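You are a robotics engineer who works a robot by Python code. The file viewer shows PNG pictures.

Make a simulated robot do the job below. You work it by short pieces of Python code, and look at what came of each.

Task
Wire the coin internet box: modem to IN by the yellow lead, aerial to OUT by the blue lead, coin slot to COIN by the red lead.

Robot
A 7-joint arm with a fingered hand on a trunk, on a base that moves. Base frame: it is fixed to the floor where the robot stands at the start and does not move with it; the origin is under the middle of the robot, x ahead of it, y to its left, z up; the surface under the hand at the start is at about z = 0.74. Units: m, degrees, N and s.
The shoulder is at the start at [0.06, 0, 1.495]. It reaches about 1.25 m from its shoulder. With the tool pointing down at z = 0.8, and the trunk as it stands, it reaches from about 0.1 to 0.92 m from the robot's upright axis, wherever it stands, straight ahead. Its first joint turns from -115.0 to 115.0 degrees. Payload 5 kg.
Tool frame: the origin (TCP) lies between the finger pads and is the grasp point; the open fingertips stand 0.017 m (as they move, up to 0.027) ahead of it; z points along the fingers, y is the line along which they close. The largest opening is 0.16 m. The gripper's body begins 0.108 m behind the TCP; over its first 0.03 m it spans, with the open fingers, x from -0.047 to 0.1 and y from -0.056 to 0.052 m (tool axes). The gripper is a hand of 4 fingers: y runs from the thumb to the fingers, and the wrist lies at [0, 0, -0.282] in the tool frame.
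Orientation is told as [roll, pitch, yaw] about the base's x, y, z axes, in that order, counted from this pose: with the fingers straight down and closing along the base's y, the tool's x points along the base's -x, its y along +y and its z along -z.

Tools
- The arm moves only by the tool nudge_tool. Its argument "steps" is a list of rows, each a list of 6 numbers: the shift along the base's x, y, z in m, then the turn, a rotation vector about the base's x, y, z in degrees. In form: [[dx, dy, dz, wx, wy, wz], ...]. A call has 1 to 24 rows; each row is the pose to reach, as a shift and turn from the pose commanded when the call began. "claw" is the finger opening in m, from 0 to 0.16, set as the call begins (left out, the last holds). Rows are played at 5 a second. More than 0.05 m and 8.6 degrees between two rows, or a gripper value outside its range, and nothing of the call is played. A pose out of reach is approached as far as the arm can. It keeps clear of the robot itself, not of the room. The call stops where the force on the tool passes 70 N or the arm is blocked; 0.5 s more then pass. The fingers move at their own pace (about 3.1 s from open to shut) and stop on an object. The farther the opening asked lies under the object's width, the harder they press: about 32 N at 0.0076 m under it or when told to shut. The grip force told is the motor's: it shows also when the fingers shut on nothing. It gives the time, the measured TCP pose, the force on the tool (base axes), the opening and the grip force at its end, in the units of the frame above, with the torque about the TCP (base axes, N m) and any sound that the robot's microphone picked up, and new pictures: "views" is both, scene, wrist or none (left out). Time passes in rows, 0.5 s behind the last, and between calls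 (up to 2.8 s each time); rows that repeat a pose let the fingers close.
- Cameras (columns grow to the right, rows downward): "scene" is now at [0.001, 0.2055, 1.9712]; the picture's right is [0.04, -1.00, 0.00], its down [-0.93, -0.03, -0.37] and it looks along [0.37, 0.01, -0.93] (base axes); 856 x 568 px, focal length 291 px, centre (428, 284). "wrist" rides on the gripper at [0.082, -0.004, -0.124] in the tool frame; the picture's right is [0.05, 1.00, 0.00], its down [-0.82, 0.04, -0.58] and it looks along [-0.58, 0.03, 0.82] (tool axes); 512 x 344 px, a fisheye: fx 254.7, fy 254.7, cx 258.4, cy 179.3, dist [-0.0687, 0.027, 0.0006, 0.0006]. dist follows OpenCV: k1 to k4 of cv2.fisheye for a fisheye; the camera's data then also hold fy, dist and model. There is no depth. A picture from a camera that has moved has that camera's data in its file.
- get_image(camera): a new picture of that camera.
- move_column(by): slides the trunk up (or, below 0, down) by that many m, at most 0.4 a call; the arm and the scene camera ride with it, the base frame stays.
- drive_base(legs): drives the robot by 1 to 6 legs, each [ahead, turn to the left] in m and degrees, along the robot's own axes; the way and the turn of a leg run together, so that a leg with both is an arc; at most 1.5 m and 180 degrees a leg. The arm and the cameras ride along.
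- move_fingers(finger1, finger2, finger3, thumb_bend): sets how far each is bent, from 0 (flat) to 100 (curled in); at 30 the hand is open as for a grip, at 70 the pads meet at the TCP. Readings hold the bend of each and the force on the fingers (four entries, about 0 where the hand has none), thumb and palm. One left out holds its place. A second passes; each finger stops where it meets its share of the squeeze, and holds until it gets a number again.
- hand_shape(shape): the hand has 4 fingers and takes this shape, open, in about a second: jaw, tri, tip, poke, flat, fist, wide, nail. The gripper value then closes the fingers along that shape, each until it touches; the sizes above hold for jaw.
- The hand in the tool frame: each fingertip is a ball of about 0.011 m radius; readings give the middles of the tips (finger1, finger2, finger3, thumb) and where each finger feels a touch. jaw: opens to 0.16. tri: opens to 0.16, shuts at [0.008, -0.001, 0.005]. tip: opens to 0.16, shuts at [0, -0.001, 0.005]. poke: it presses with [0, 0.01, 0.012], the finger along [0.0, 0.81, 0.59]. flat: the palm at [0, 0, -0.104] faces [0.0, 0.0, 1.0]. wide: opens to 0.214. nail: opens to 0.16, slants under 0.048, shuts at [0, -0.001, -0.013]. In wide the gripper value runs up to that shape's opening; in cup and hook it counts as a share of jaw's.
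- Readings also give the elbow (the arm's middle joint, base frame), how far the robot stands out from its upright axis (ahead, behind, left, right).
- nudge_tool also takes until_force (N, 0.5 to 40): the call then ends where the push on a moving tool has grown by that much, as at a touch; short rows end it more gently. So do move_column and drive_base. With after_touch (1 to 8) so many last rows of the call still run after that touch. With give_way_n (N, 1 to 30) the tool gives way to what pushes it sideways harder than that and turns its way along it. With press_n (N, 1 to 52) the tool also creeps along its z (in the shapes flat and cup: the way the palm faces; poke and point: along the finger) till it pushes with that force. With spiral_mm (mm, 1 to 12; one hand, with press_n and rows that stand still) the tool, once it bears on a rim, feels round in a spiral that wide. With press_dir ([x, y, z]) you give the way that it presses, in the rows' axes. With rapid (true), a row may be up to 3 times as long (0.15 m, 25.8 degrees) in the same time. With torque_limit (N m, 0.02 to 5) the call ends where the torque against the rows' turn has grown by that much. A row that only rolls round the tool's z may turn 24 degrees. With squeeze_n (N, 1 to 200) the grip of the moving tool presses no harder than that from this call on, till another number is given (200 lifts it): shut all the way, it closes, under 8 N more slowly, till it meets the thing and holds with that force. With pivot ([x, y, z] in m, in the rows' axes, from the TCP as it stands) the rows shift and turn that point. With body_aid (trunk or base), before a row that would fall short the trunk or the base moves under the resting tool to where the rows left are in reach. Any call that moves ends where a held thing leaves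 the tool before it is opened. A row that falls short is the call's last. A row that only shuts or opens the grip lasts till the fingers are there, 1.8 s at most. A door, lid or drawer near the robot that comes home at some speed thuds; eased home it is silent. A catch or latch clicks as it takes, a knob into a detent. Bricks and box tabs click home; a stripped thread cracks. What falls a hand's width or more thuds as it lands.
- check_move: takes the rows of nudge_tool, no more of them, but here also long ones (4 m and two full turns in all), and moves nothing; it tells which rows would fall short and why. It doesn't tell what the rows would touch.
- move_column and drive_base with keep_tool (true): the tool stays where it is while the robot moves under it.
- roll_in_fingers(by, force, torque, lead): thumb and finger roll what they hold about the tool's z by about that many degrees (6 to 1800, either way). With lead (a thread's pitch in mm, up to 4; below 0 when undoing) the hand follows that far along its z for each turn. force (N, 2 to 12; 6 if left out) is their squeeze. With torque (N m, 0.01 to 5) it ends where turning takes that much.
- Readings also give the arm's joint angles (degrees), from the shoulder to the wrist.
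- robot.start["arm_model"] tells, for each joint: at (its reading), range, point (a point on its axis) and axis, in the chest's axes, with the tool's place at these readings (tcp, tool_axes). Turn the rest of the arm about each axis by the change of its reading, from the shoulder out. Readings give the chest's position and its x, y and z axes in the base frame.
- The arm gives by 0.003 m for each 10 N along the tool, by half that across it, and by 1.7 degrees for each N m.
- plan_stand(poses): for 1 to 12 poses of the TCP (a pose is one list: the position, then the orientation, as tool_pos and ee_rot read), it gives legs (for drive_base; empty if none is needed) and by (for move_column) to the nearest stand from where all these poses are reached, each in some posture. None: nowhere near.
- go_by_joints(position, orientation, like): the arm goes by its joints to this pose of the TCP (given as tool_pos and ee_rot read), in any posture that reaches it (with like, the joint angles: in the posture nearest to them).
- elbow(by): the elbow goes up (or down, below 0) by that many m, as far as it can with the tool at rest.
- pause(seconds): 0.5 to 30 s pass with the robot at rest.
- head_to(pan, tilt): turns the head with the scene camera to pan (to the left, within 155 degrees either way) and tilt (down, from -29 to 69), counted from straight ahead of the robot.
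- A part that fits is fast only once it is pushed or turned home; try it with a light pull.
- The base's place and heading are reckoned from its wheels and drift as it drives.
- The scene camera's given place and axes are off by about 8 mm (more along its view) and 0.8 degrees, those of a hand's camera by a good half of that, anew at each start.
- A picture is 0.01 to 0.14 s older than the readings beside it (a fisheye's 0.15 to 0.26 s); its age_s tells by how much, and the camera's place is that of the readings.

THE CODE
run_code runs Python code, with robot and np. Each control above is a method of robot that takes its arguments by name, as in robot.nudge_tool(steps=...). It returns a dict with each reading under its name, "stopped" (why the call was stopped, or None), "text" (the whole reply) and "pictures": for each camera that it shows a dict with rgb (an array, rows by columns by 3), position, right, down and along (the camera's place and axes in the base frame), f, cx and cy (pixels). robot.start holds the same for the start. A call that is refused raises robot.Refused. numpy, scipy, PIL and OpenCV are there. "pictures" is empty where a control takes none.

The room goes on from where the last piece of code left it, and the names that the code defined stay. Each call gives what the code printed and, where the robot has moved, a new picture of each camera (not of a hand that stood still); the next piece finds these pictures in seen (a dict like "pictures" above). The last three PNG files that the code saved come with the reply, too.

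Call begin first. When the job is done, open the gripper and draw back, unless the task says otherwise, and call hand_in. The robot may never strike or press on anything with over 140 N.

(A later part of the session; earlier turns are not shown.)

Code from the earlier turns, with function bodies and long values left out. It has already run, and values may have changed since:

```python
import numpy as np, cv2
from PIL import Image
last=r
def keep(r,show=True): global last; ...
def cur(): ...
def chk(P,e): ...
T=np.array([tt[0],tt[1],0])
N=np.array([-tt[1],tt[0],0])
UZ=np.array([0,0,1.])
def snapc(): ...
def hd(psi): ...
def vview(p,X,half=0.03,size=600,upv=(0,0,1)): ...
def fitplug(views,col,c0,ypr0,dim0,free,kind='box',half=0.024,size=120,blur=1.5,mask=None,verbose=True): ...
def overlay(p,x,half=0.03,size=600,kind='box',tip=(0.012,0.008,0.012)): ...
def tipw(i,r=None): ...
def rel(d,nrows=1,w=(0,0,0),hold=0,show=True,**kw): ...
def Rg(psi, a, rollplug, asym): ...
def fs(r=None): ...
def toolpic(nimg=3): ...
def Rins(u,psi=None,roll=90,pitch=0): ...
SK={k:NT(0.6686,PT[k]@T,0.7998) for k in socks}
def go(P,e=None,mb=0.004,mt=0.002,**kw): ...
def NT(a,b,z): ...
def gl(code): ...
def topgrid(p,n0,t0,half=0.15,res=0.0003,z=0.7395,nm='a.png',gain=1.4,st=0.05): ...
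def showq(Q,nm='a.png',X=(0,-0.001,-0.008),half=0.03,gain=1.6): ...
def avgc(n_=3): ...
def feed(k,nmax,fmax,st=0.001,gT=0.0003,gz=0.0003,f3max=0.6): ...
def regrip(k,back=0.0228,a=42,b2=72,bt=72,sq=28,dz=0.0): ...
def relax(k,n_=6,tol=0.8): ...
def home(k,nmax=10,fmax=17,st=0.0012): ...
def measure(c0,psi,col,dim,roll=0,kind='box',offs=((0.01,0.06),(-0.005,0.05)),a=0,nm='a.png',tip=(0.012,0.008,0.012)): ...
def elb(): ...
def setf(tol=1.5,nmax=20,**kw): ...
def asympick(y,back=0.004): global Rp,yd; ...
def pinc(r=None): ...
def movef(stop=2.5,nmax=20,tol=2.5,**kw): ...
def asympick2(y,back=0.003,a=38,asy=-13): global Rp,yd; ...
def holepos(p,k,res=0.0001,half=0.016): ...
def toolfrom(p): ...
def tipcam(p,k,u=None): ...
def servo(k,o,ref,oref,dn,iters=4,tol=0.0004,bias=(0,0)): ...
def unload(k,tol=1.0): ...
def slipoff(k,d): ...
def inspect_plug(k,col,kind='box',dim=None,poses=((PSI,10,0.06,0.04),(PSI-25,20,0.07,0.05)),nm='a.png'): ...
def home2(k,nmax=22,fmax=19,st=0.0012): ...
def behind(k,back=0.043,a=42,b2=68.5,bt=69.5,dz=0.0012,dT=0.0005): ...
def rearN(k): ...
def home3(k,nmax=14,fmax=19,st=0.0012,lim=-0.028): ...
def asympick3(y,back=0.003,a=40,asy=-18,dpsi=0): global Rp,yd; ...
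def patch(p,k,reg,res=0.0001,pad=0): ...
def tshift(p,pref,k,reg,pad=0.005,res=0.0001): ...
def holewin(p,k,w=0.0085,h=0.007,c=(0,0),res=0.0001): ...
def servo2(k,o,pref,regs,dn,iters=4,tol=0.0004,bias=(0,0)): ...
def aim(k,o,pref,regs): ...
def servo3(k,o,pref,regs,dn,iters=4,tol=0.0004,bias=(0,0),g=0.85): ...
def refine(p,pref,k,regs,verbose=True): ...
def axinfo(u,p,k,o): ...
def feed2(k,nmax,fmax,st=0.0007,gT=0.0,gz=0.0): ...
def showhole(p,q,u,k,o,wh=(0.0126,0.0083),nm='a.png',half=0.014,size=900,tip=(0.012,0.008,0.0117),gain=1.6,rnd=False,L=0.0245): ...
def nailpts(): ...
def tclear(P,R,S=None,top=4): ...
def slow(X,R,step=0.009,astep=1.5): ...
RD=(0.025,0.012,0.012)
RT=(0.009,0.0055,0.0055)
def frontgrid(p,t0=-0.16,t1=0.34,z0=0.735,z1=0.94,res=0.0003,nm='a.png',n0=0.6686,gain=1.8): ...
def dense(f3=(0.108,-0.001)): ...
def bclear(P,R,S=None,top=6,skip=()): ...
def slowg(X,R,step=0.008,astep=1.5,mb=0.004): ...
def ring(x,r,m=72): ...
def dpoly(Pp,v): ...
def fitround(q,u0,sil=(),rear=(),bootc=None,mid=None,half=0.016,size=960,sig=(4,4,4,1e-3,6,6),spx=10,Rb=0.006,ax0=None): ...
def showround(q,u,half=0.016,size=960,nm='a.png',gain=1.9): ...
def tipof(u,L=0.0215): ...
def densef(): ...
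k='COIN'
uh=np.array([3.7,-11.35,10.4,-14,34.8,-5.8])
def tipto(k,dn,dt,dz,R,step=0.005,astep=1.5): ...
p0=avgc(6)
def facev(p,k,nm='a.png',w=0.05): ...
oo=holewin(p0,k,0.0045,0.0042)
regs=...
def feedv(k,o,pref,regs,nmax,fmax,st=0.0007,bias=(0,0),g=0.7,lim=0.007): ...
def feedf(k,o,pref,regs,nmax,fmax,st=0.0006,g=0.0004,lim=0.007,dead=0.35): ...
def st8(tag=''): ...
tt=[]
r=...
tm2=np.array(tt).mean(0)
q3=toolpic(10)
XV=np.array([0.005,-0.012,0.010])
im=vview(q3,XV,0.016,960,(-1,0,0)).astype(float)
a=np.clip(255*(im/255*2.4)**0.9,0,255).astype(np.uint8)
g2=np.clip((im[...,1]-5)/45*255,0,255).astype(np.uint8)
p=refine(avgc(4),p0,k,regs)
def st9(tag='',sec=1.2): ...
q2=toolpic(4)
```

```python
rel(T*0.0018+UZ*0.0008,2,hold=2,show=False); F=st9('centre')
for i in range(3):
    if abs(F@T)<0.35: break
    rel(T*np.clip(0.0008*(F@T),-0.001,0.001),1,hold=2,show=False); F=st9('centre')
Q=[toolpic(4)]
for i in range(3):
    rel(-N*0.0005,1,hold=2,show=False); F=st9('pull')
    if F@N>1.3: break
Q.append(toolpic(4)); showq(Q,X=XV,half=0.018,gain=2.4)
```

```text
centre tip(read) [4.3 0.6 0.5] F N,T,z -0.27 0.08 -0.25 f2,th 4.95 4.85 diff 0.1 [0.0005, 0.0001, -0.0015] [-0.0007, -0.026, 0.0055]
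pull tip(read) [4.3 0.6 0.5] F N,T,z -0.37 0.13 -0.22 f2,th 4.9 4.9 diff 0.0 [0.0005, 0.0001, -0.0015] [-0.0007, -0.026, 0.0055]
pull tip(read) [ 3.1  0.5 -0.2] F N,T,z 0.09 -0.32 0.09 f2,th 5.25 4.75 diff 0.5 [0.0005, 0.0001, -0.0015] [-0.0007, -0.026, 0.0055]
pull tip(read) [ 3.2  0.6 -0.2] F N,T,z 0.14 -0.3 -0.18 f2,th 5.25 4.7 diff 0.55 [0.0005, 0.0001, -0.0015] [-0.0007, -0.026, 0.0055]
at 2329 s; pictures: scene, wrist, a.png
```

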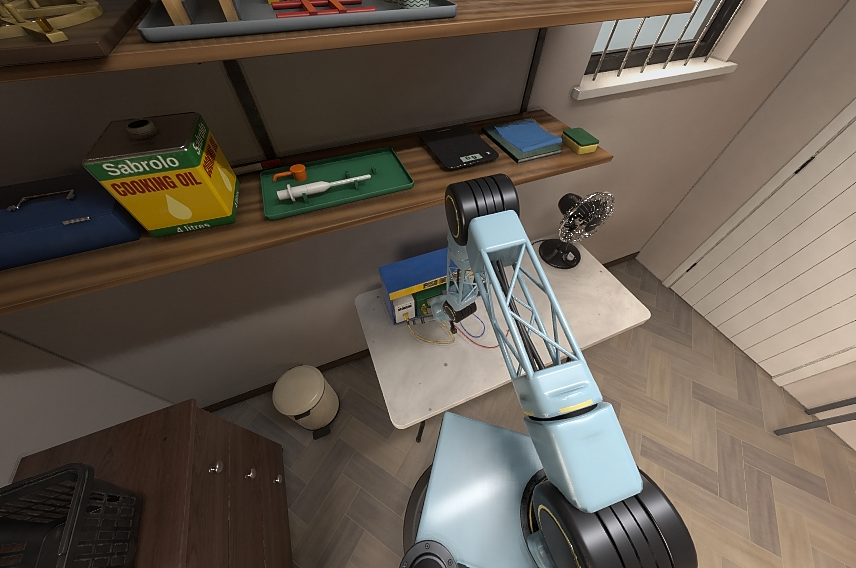

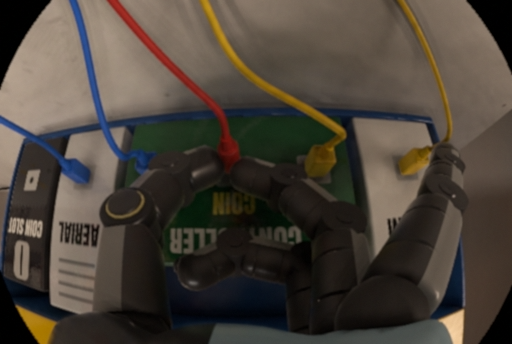

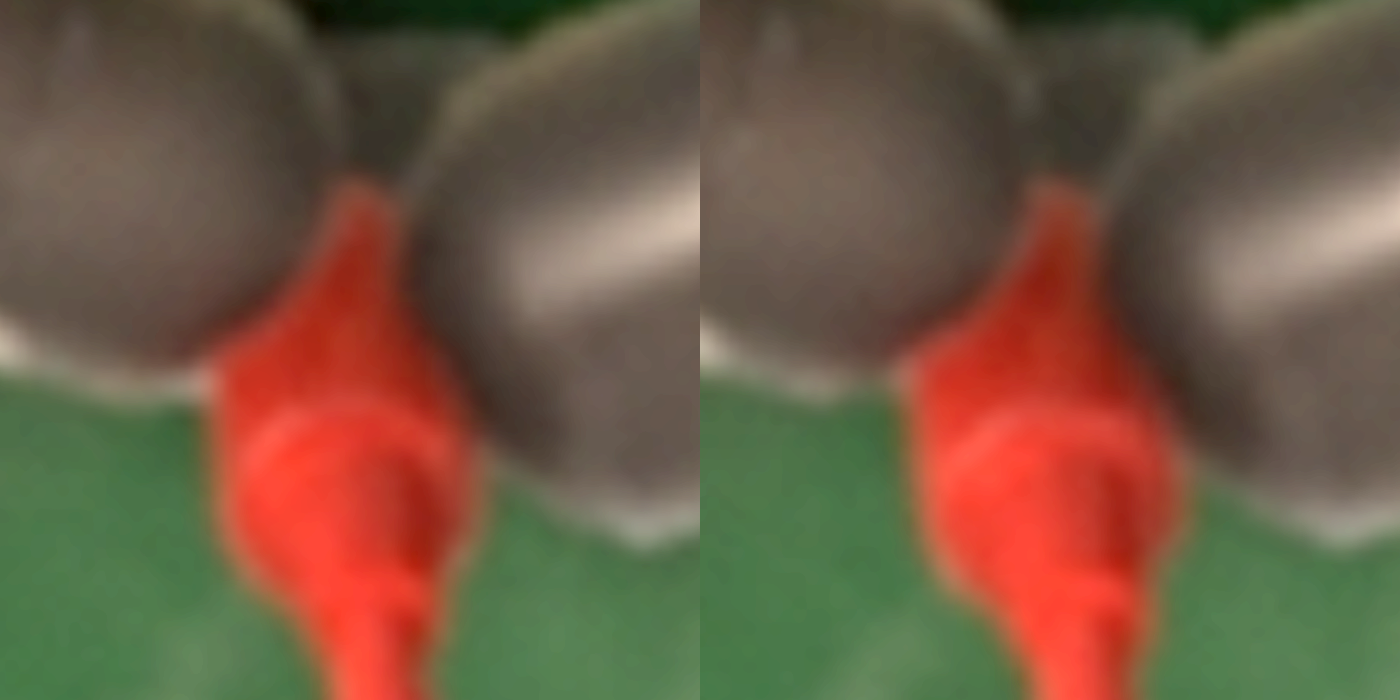

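```python
for i in range(3):
    rel(-N*0.0007,1,hold=2,show=False); F=st9('pull')
Q=[toolpic(4)]
rel(-T*0.0012,1,hold=2,show=False); F=st9('-T'); Q.append(toolpic(4))
showq(Q,X=XV,half=0.018,gain=2.4)
```

```text
pull tip(read) [ 3.4 -0.8  0.3] F N,T,z 0.04 0.07 -0.26 f2,th 5.0 4.85 diff 0.15 [0.0005, 0.0001, -0.0015] [-0.0007, -0.026, 0.0055]
pull tip(read) [ 3.5 -0.7  0.3] F N,T,z 0.4 0.03 -0.06 f2,th 5.0 4.8 diff 0.2 [0.0005, 0.0001, -0.0015] [-0.0007, -0.026, 0.0055]
pull tip(read) [1.6 0.2 0.4] F N,T,z 0.17 -0.19 -0.16 f2,th 5.05 4.75 diff 0.3 [0.0005, 0.0001, -0.0015] [-0.0007, -0.026, 0.0055]
-T tip(read) [-0.1 -0.9 -0. ] F N,T,z 0.16 0.17 -0.02 f2,th 5.05 4.8 diff 0.25 [0.0005, 0.0001, -0.0015] [-0.0007, -0.026, 0.0055]
at 2339 s; pictures: scene, wrist, a.png
```

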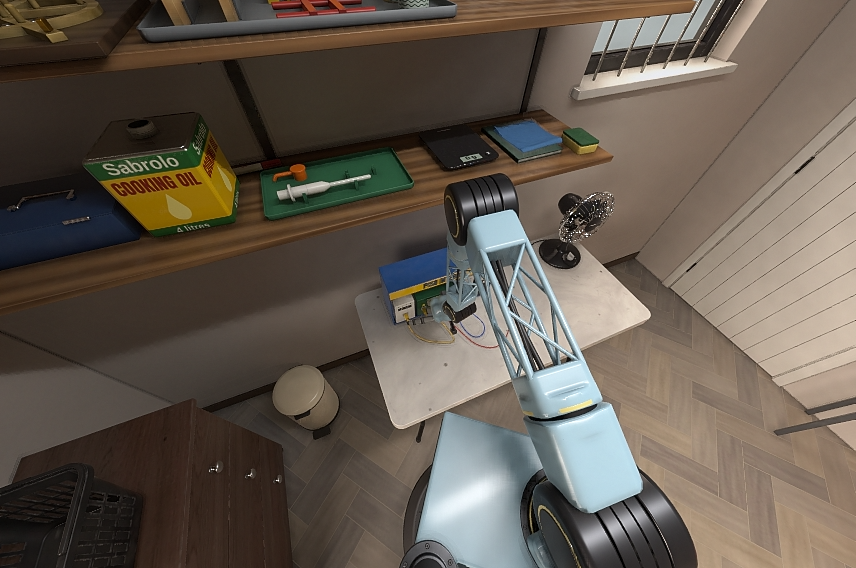

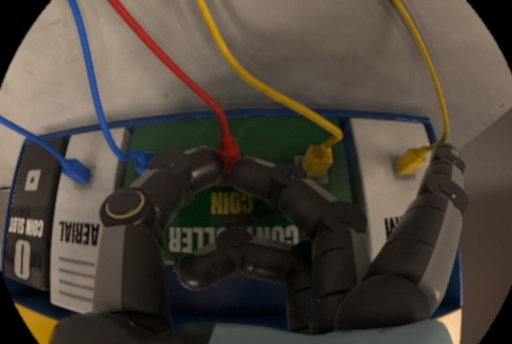

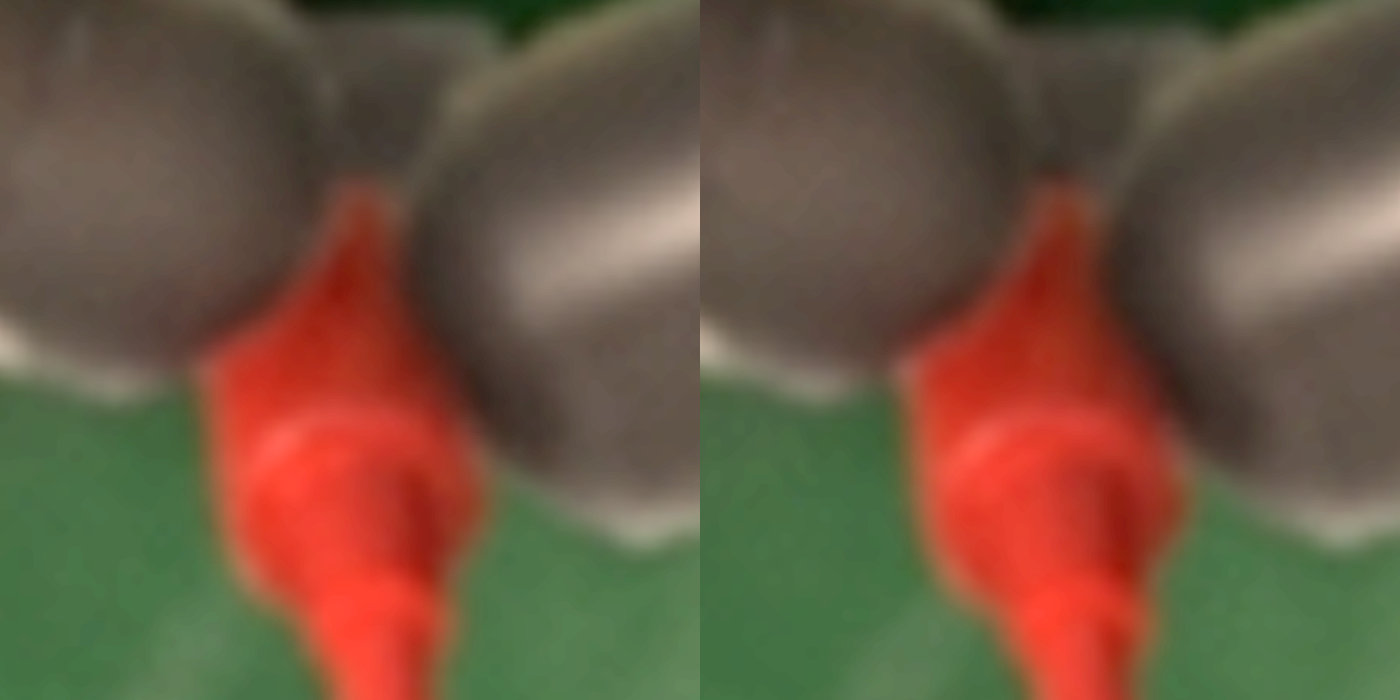

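```python
rel(-N*0.012,6,hold=1,show=False); fs(); rel(-N*0.04+UZ*0.008,8,hold=2,show=False); fs()
tt=[]
for i in range(8):
    r=robot.pause(seconds=0.5); tt.append([r['touch'][1],r['touch'][3]])
keep(r,False); tm2=np.array(tt).mean(0); print(tm2,np.linalg.norm(tm2[0]-tm2[1]))
q3=toolpic(8)
im=vview(q3,XV,0.016,960,(-1,0,0)).astype(float)
a=np.clip(255*(im/255*2.0)**0.9,0,255).astype(np.uint8)
g2=np.clip((im[...,1]-10)/60*255,0,255).astype(np.uint8)
Image.fromarray(np.hstack([a,np.dstack([g2]*3)])).save('a.png')
```

```text
bend [0.0, 75.0, 100.0, 37.0] ff [0.0, 5.0, 0.0, 0.0, 4.8, 0.0] f2 [ 0.0005  0.0001 -0.0015] th [-0.0007 -0.026   0.0055] dist 0.027 ang -15.0 touch [None, [0.0058, -0.0056, 0.0087], None, [0.0035, -0.0167, 0.0094]] gf 4.4 F [-0.7, 0.7, -0.6]
 bend [0.0, 75.0, 100.0, 37.0] ff [0.1, 5.0, 0.0, 0.1, 4.8, 0.1] f2 [ 0.0005  0.0001 -0.0015] th [-0.0007 -0.026   0.0055] dist 0.027 ang -15.0 touch [None, [0.0063, -0.0051, 0.0093], None, [0.0034, -0.0157, 0.0089]] gf 5.2 F [-0.5, -0.2, 0.5]
[[ 0.006  -0.0051  0.0091]
 [ 0.0028 -0.0159  0.009 ]] 0.011321205214110378
at 2346 s; pictures: scene, wrist, a.png
```

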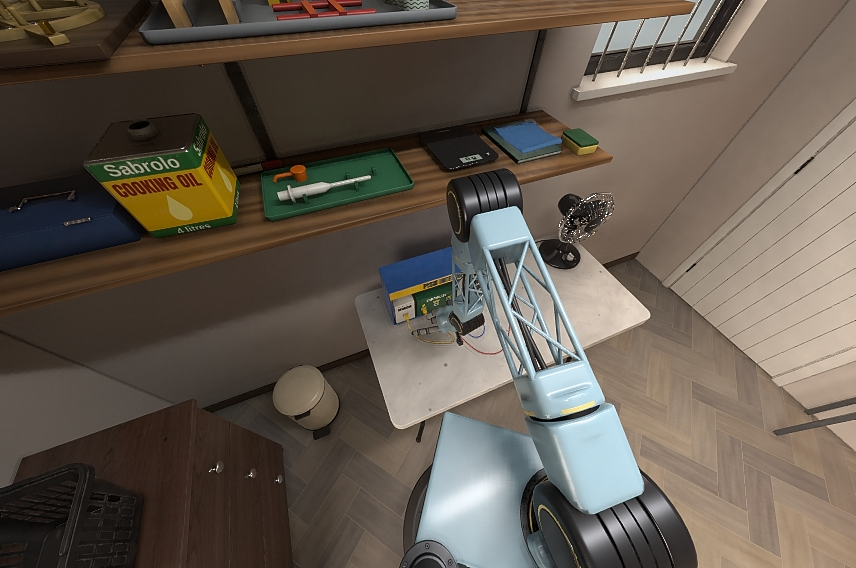

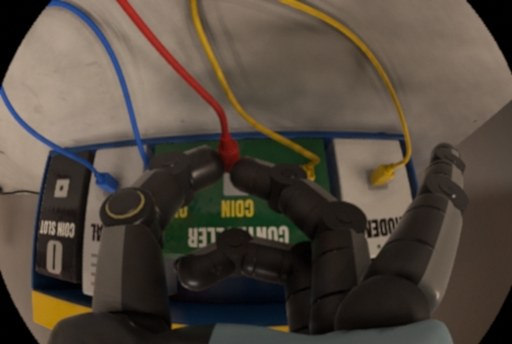

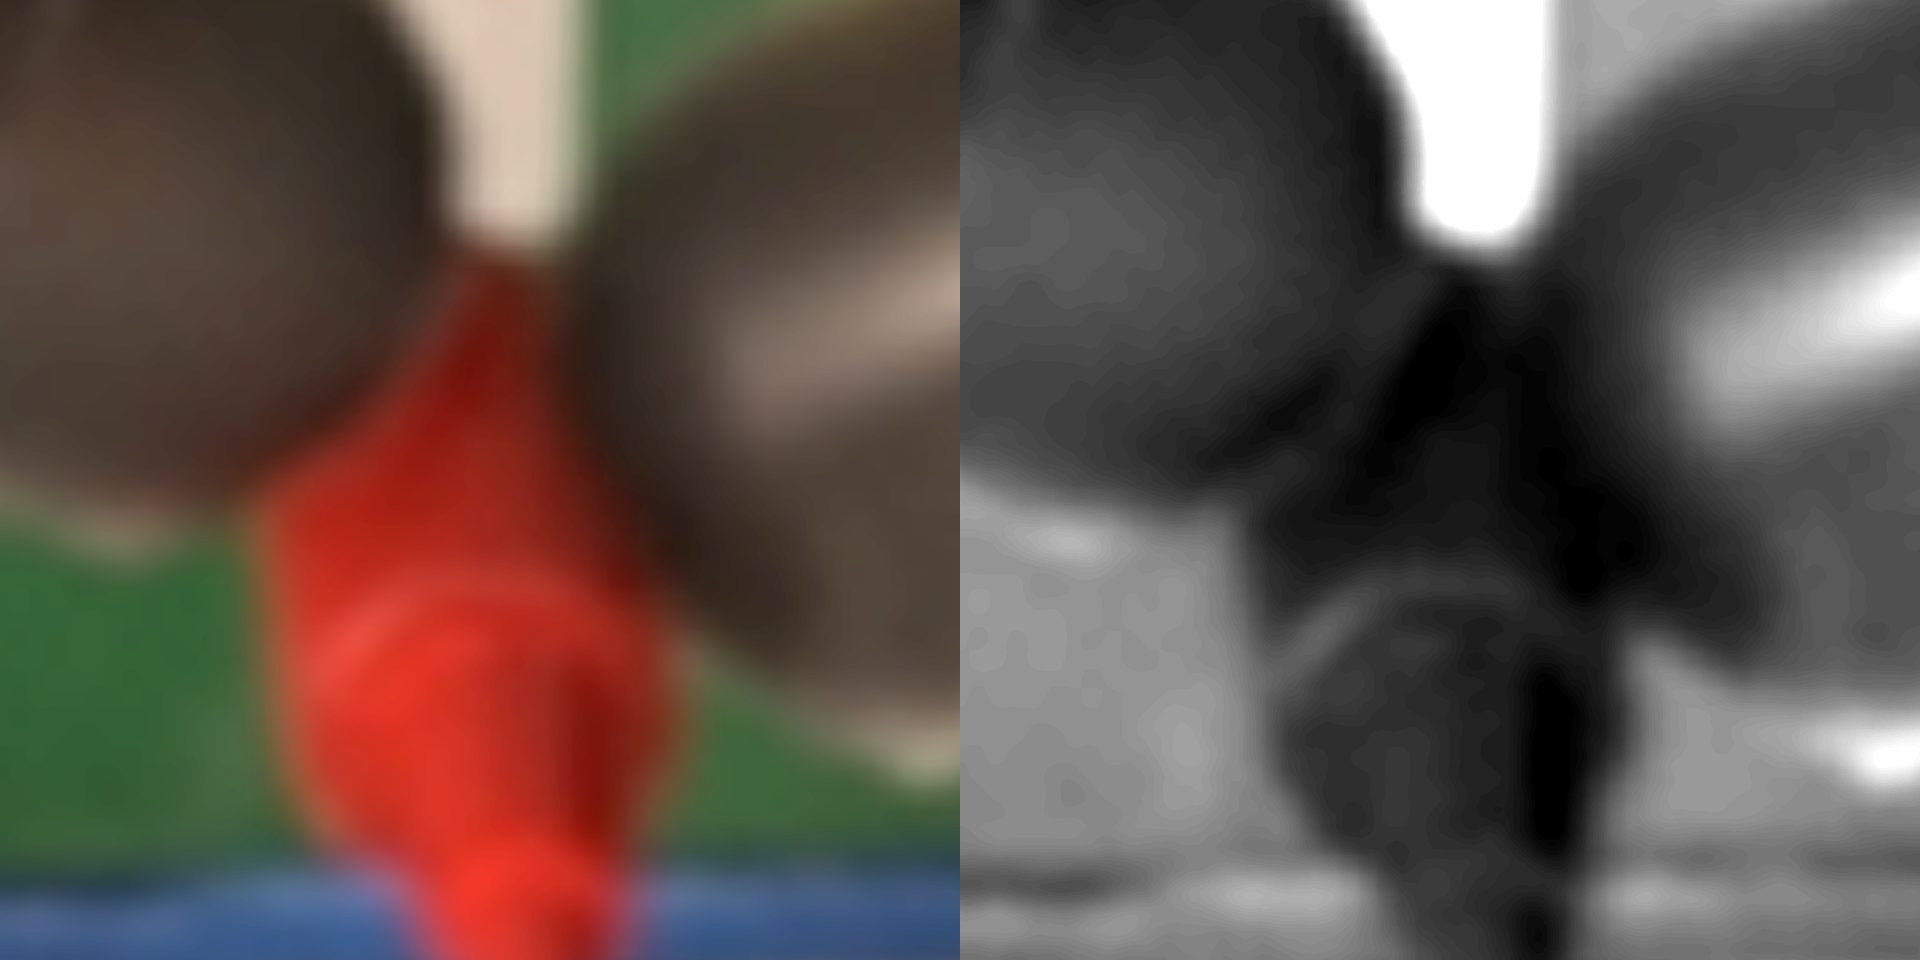

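```python
u0=np.array([7.3,-11.3,9.5,-14,30,-5.])
uh=fitround(q3,u0,sil=[(255,520),(275,700),(300,790),(350,865),(685,720),(655,810),(490,236),(535,254)],rear=[(350,640),(470,580),(590,605)],bootc=np.array([522,945]),mid=tm2.mean(0),ax0=0.003,ez=0.002)
GP=uh[:3]/1000
def RW(psi,roll,pitch=0): return Rins(uh,psi=psi,roll=roll,pitch=pitch)
slowg(NT(0.55,0.04,0.815),RW(45,15))
slowg(NT(0.48,0.01,0.80),RW(70,15))
slowg(NT(0.40,-0.03,0.785),RW(100,15))
slowg(NT(0.33,-0.05,0.78),RW(125,15))
p=snapc(); Image.fromarray(p['rgb']).resize((1024,688),Image.LANCZOS).save('a.png'); print([tipw(i) for i in range(4)])
```

```text
held [  8.08 -10.69   8.96 -14.    30.86  -3.96] sd [0.69 0.23 1.01 0.   1.02 1.3 ] res [ 0.   0.6 -0.4 -0.1  0.5  0.  -0.5  0.5  0.   0.2 -0.1  0.3 -0.2  0.5 -0.3  0.1  0.2  0.2 -0.1  0.   0.1  0.2] pinch along axis [3.2 0.4 1.8]
 bend [0.0, 75.0, 100.0, 37.0] ff [0.0, 5.0, 0.1, 0.0, 4.7, 0.0] f2 [ 0.0005  0.0001 -0.0015] th [-0.0007 -0.026   0.0055] dist 0.027 ang -15.0 touch [None, [0.0056, -0.0057, 0.0092], None, [0.0034, -0.0166, 0.0091]] gf 5.5 F [0.6, 0.5, 0.3]
elbow N,T,z 0.401 0.012 1.53 joints [-30.4, 64.5, -5.1, 119.4, -23.3, -36.4, -78.6]
 bend [0.0, 75.0, 100.0, 37.0] ff [0.1, 5.0, 0.1, 0.1, 4.6, 0.1] f2 [ 0.0005  0.0001 -0.0015] th [-0.0007 -0.026   0.0055] dist 0.027 ang -15.0 touch [None, [0.0057, -0.0048, 0.0091], None, [0.0034, -0.0153, 0.0085]] gf 5.3 F [0.0, -0.6, -0.4]
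elbow N,T,z 0.404 0.036 1.511 joints [-28.0, 66.7, -7.2, 123.4, -43.7, -42.4, -88.8]
 bend [0.0, 75.0, 100.0, 37.0] ff [0.0, 5.0, 0.0, 0.0, 4.6, 0.0] f2 [ 0.0005  0.0001 -0.0015] th [-0.0007 -0.026   0.0055] dist 0.027 ang -15.0 touch [None, [0.006, -0.0051, 0.009], None, [0.0026, -0.0159, 0.009]] gf 4.6 F [0.9, 0.0, -0.6]
elbow N,T,z 0.413 0.032 1.49 joints [-28.6, 69.3, -10.2, 124.5, -65.5, -44.5, -99.7]
 bend [0.0, 75.0, 100.0, 37.0] ff [0.0, 4.8, 0.0, 0.0, 4.5, 0.0] f2 [ 0.0005  0.0001 -0.0015] th [ 0.0002 -0.0255  0.0052] dist 0.0265 ang -14.7 touch [None, [0.0057, -0.0049, 0.0087], None, [0.0038, -0.0164, 0.0104]] gf 4.9 F [0.6, 1.1, 0.1]
elbow N,T,z 0.421 0.01 1.482 joints [-31.9, 70.8, -13.2, 125.8, -79.3, -44.0, -110.9]
[array([0.1303, 0.1455, 0.7971]), array([0.2204, 0.2391, 0.794 ]), array([0.2433, 0.2535, 0.8525]), array([0.2401, 0.2555, 0.7873])]
at 2360 s; pictures: scene, wrist, a.png
```

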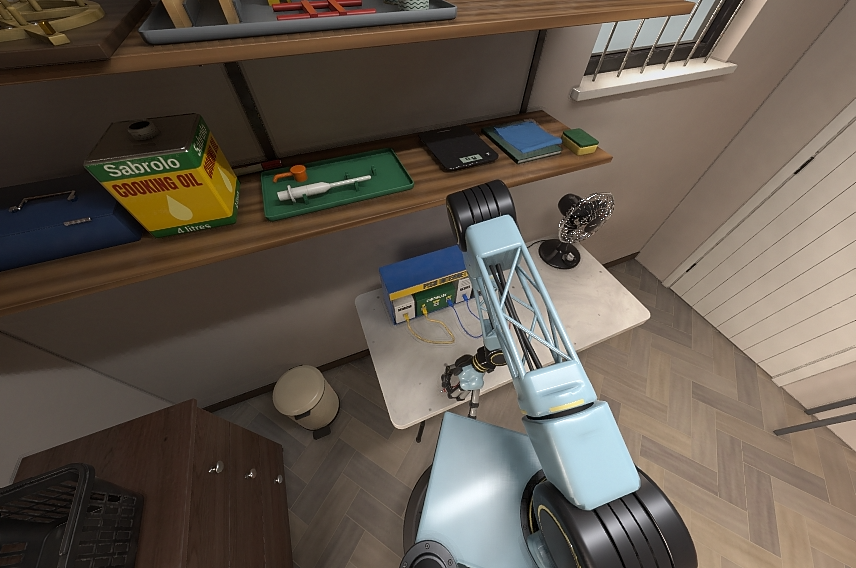

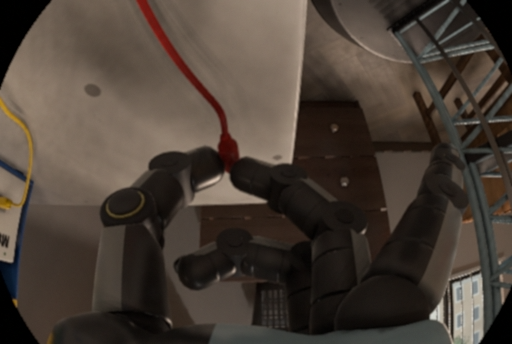

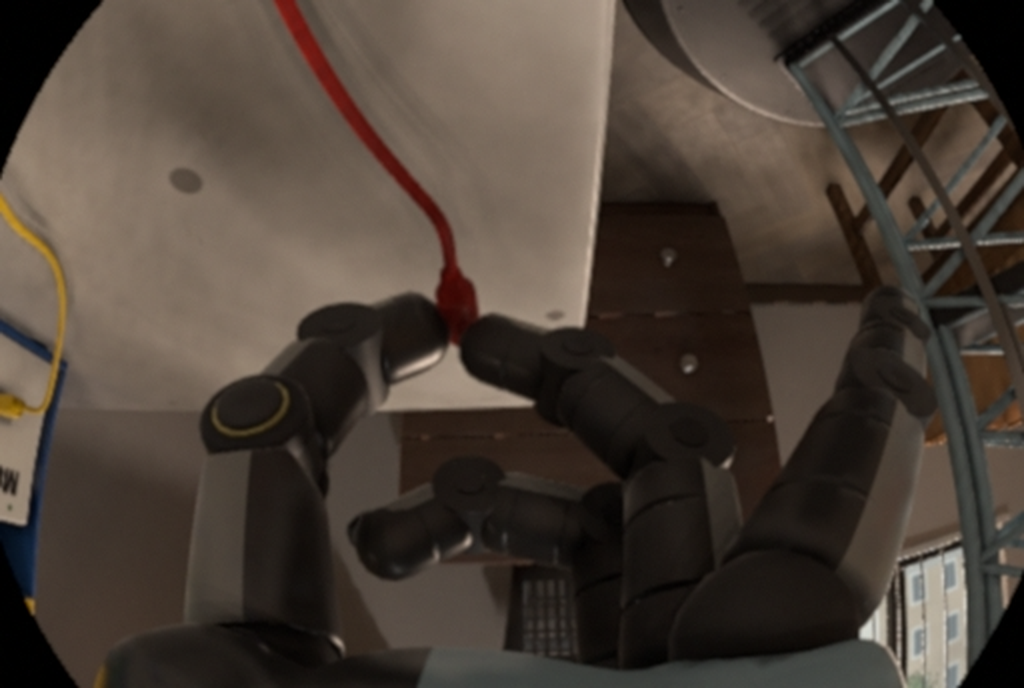

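```python
slowg(NT(0.32,-0.05,0.753),RW(130,-9),step=0.004)
slowg(NT(0.293,-0.05,0.750),RW(133,-10),step=0.003)
keep(robot.pause(seconds=0.6),False); print([tipw(i) for i in range(4)],[round(tipw(i)@N,4) for i in (1,3)])
p=avgc(3); topgrid(p,0.30,-0.04,half=0.05,res=0.00012,z=0.740,nm='b.png',st=0.01)
P,R=cur(); print('plug',(P+R@GP)@N,(P+R@GP)@T,(P+R@GP)[2],'cam',np.array(p['position'])@N,p['position'][2])
showq([toolpic(2)],X=XV,half=0.03)
```

```text
bend [0.0, 75.0, 100.0, 37.0] ff [0.0, 4.8, 0.1, 0.1, 4.4, 0.1] f2 [ 0.0005  0.0001 -0.0015] th [ 0.0002 -0.0255  0.0052] dist 0.0265 ang -14.7 touch [None, [0.0047, -0.0054, 0.0086], None, [0.0023, -0.016, 0.0082]] gf 3.9 F [0.4, 0.3, -0.6]
elbow N,T,z 0.429 0.034 1.394 joints [-29.0, 80.9, -13.9, 129.7, -56.4, -63.4, -152.7]
 bend [0.0, 75.0, 100.0, 37.0] ff [0.0, 4.6, 0.0, 0.0, 4.3, 0.1] f2 [ 0.0003  0.001  -0.0007] th [-0.0003 -0.0251  0.0039] dist 0.0265 ang -10.0 touch [None, [0.0058, -0.004, 0.0102], None, [0.0034, -0.015, 0.0091]] gf 4.7 F [0.2, -1.1, -0.7]
elbow N,T,z 0.429 0.042 1.372 joints [-28.6, 83.0, -14.8, 130.8, -57.4, -66.2, -157.4]
[array([0.1206, 0.1121, 0.709 ]), array([0.1877, 0.211 , 0.7582]), array([0.1897, 0.2102, 0.8235]), array([0.2054, 0.2296, 0.7646])] [np.float64(0.2775), np.float64(0.3029)]
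plug 0.2929588020313703 -0.051592636738815145 0.7511362612386033 cam 0.2570936414593347 0.8148962897548149
at 2367 s; pictures: scene, wrist, b.png, a.png
```

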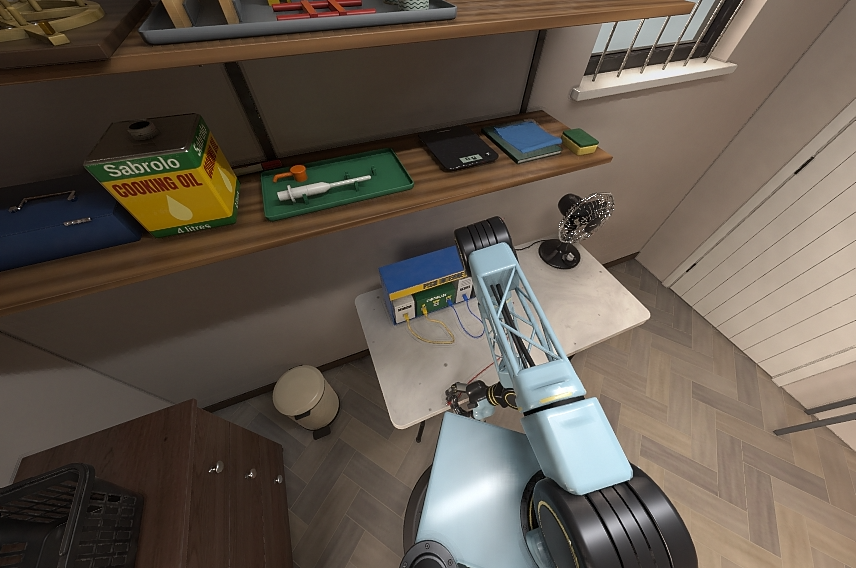

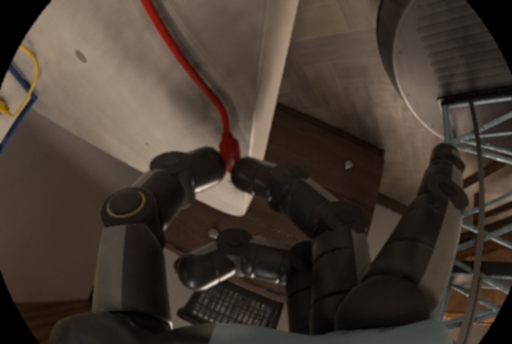

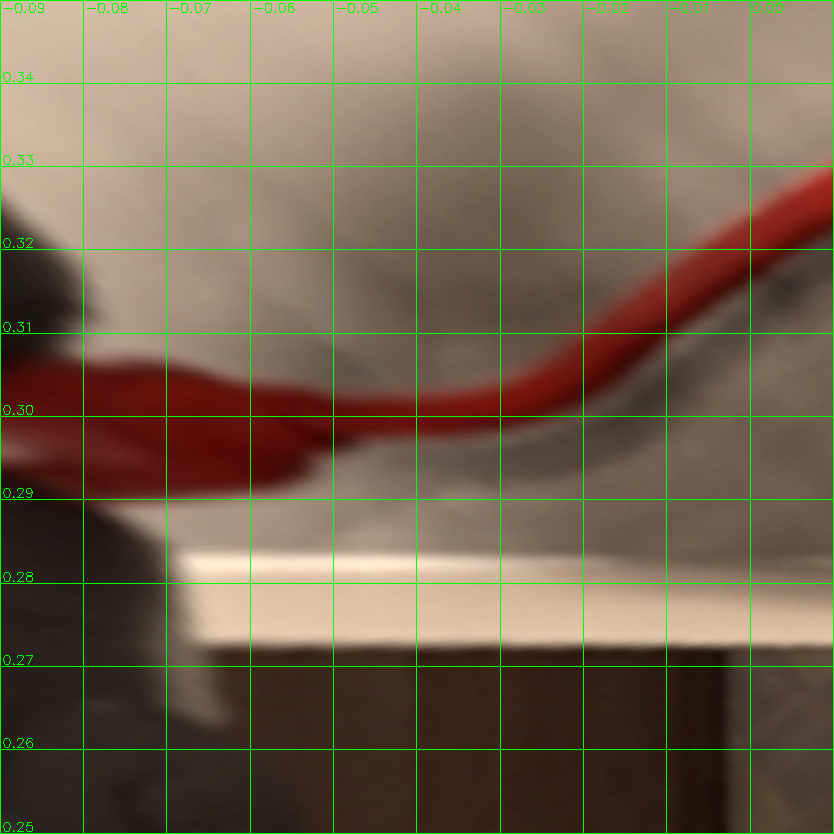

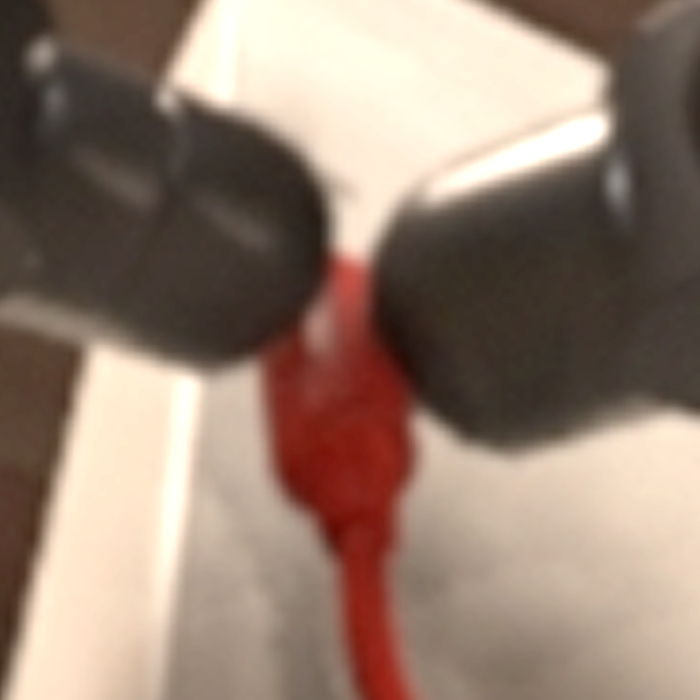

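```python
rel(-N*0.001-UZ*0.002,2,hold=2,show=False); fs()
for i in range(10):
    keep(robot.pause(seconds=0.6),False); F=np.array(last['mean force']); print(F,[tipw(i)[2].round(4) for i in (1,3)],last['finger forces'])
    if F[2]>0.7: break
    rel(-UZ*0.0007,1,hold=1,show=False)
Q=[toolpic(2)]
r=robot.move_fingers(thumb_bend=57); keep(r,False); fs(); keep(robot.pause(seconds=1.0),False); fs(); Q.append(toolpic(2))
keep(robot.pause(seconds=2.0),False); fs(); Q.append(toolpic(2))
print([(round(tipw(i)@N,4),round(tipw(i)@T,4),tipw(i)[2].round(4)) for i in (1,3)])
showq(Q,X=XV,half=0.03)
```

```text
bend [0.0, 75.0, 100.0, 37.0] ff [0.0, 4.7, 0.0, 0.0, 4.4, 0.1] f2 [ 0.0003  0.001  -0.0007] th [-0.0003 -0.0251  0.0039] dist 0.0265 ang -10.0 touch [None, [0.0059, -0.0041, 0.0101], None, [0.003, -0.0156, 0.009]] gf 4.4 F [-0.1, -0.2, 0.2]
[-0.07 -0.02  0.15] [np.float64(0.7559), np.float64(0.7623)] [0.0, 4.7, 0.0, 0.1, 4.3, 0.1]
[ 0.17 -0.34 -0.19] [np.float64(0.7559), np.float64(0.7623)] [0.0, 4.6, 0.0, 0.1, 4.3, 0.0]
[-0.02 -0.01 -0.17] [np.float64(0.7543), np.float64(0.7607)] [0.0, 4.7, 0.0, 0.0, 4.3, 0.0]
[-0.03 -0.16  1.09] [np.float64(0.753), np.float64(0.7595)] [0.0, 4.8, 0.1, 0.1, 5.2, 0.0]
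 bend [0.0, 77.0, 100.0, 37.0] ff [0.1, 0.0, 0.0, 0.0, 0.0, 0.1] f2 [-0.0001 -0.0035 -0.0044] th [ 0.0001 -0.0318  0.0045] dist 0.0297 ang -17.5 touch None gf 0.0 F [0.7, 1.0, -0.3]
 bend [0.0, 76.0, 100.0, 62.0] ff [0.1, 0.0, 0.1, 0.1, 0.1, 0.1] f2 [ 0.     -0.0025 -0.0033] th [ 0.0001 -0.0318  0.0045] dist 0.0303 ang -14.9 touch None gf 0.0 F [0.0, 0.7, -0.2]
 bend [0.0, 76.0, 100.0, 62.0] ff [0.1, 0.0, 0.0, 0.0, 0.1, 0.0] f2 [ 0.     -0.0025 -0.0033] th [ 0.0001 -0.031   0.005 ] dist 0.0297 ang -16.2 touch None gf 0.1 F [-1.0, -0.6, 0.3]
[(np.float64(0.2785), np.float64(-0.0506), np.float64(0.7562)), (np.float64(0.3074), np.float64(-0.0559), np.float64(0.7603))]
at 2376 s; pictures: scene, wrist, a.png
```

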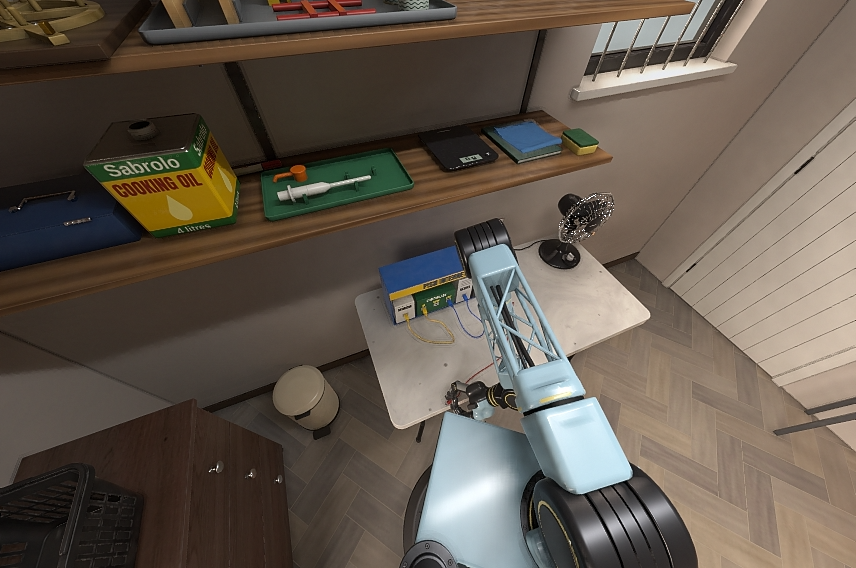

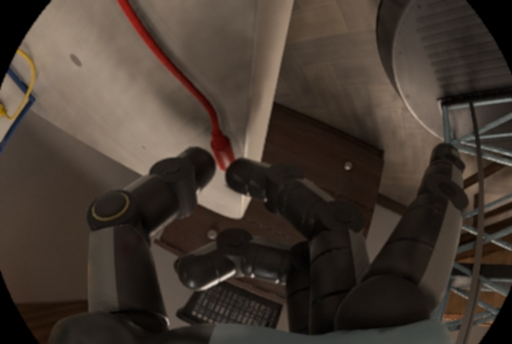

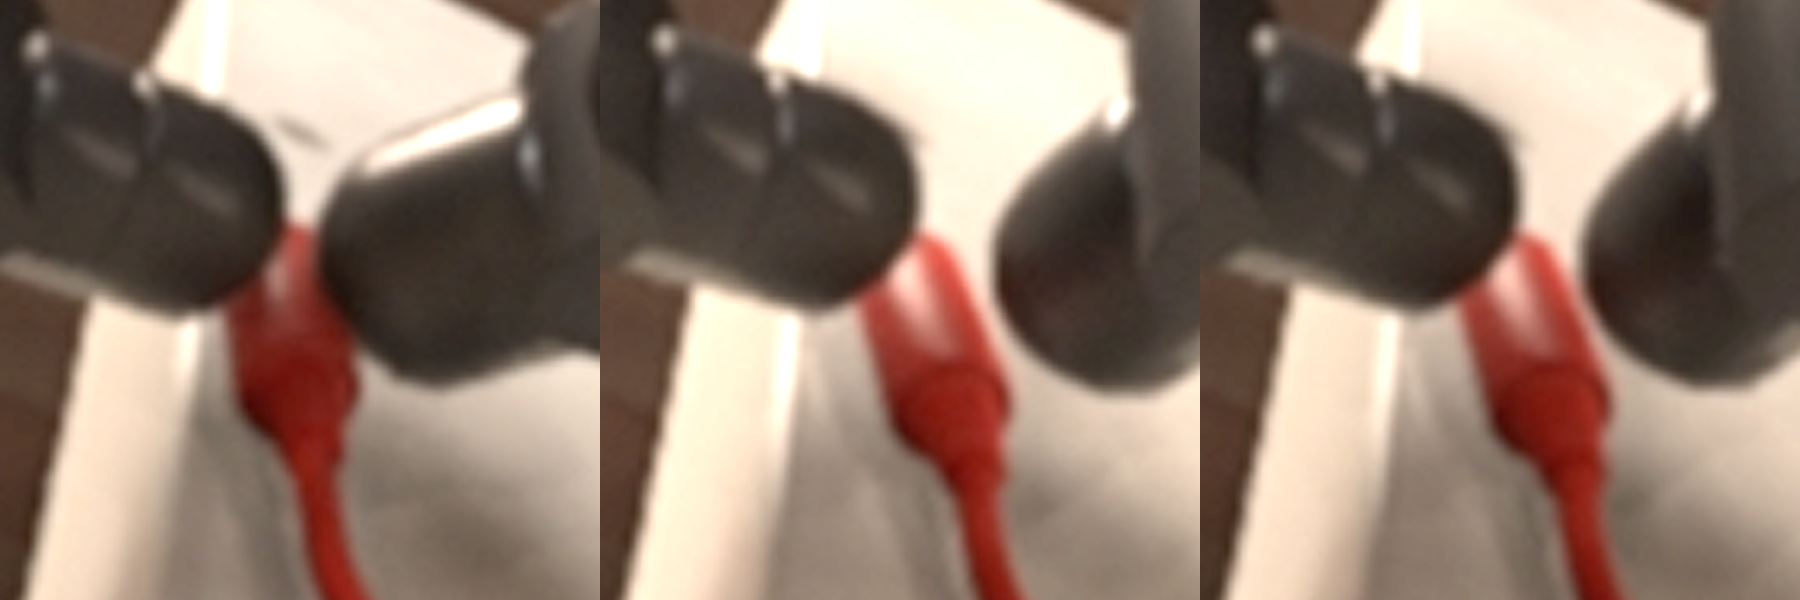

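```python
setf(thumb_bend=54,finger2=76,tol=1.1)
rel(-N*0.003,1,hold=1,show=False)
rel(UZ*0.02,4,hold=2,show=False,squeeze_n=13); keep(robot.pause(seconds=0.8),False); V=[avgc(3)]
c0=NT(0.295,-0.050,0.7462)
go(c0+UZ*0.05+hd(135)*0.01,Rg(135,25,0,0),show=False,mt=-0.03); keep(robot.pause(seconds=0.8),False); V.append(avgc(3)); elb()
y=fitplug(V,'red',c0,[140,0,0],RD,[0,1,3],kind='cyl'); print('N,T',y[:3]@N,y[:3]@T)
Image.fromarray(np.hstack([overlay(p,y,size=600,kind='cyl',tip=RT) for p in V])).save('a.png')
topgrid(V[1],0.30,-0.04,half=0.05,res=0.00012,z=0.740,nm='b.png',st=0.01)
for ps in (128,135,140):
  for ro in (-16,-22):
    R=Rg(ps,42,ro,-14); print(ps,ro); chk(NT(0.288,-0.045,0.7465)-R@np.array([0,-0.017,0.0]),R)
print([j['range'] for j in robot.start['arm_model']['joints']] if 'joints' in robot.start['arm_model'] else robot.start['arm_model'])
```

```text
setf 1 calls
 bend [0.0, 76.0, 100.0, 54.0] ff [0.1, 0.0, 0.0, 0.0, 0.0, 0.1] f2 [ 0.     -0.0025 -0.0033] th [ 0.0003 -0.0438  0.0037] dist 0.0419 ang -9.6 touch None gf 0.0 F [0.4, 0.3, 0.5]
elbow N,T,z 0.419 -0.044 1.491 joints [-38.1, 69.5, -15.1, 129.4, -75.4, -40.0, -123.6]
fit c [201.1825 222.5313 746.2   ] ypr [137.399   0.      0.   ] dim [25. 12. 12.] rms 0.134845102283323
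N,T 295.21598496902567 -53.31146151459177
128 -16
every row is in reach
fingertips at the last pose, as now bent (base frame): [[0.106, 0.126, 0.674], [0.188, 0.204, 0.741], [0.192, 0.188, 0.802], [0.222, 0.227, 0.756]]
128 -22
every row is in reach
fingertips at the last pose, as now bent (base frame): [[0.112, 0.131, 0.661], [0.189, 0.204, 0.74], [0.187, 0.185, 0.799], [0.221, 0.226, 0.758]]
135 -16
every row is in reach
fingertips at the last pose, as now bent (base frame): [[0.117, 0.115, 0.674], [0.19, 0.202, 0.741], [0.195, 0.188, 0.802], [0.22, 0.23, 0.756]]
135 -22
every row is in reach
fingertips at the last pose, as now bent (base frame): [[0.123, 0.12, 0.661], [0.19, 0.203, 0.74], [0.19, 0.184, 0.799], [0.219, 0.229, 0.758]]
140 -16
every row is in reach
fingertips at the last pose, as now bent (base frame): [[0.126, 0.108, 0.674], [0.19, 0.201, 0.741], [0.197, 0.187, 0.802], [0.218, 0.231, 0.756]]
140 -22
every row is in reach
fingertips at the last pose, as now bent (base frame): [[0.131, 0.114, 0.661], [0.191, 0.202, 0.74], [0.193, 0.183, 0.799], [0.218, 0.23, 0.758]]
{'at': [7.0, 35.93, -1.92, 116.58, 2.5, 27.53, -100.78], 'range': [[-112.0, 112.0], [-18.0, 155.0], [-147.0, 147.0], [2.0, 147.0], [-164.0, 164.0], [-115.0, 115.0], [-172.0, 172.0]], 'point': [[0.0599, -0.0001, -0.0999], [0.0599, -0.0001, 0.0001], [0.1471, -0.0108, 0.1214], [0.3851, -0.0415, 0.379], [0.49, -0.0595, 0.2682], [0.6323, -0.0864, -0.0096], [0.6323, -0.0864, -0.0796]], 'axis': [[0.0001, 0.0001, -1.0], [0.1219, 0.9925, 0.0001], [0.5823, -0.0716, 0.8098], [0.1488, 0.9887, -0.0196], [0.4542, -0.086, -0.8867], [0.187, 0.9824, 0.0005], [0.0001, 0.0005, -1.0]], 'slides': [False, False, False, False, False, False, False], 'tcp': [0.6324, -0.0863, -0.2914], 'tool_axes': [[-1.0, 0.0001, -0.0001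], [0.0001, 1.0, 0.0005], [0.0001, 0.0005, -1.0]]}
at 2381 s; pictures: scene, wrist, a.png, b.png
```

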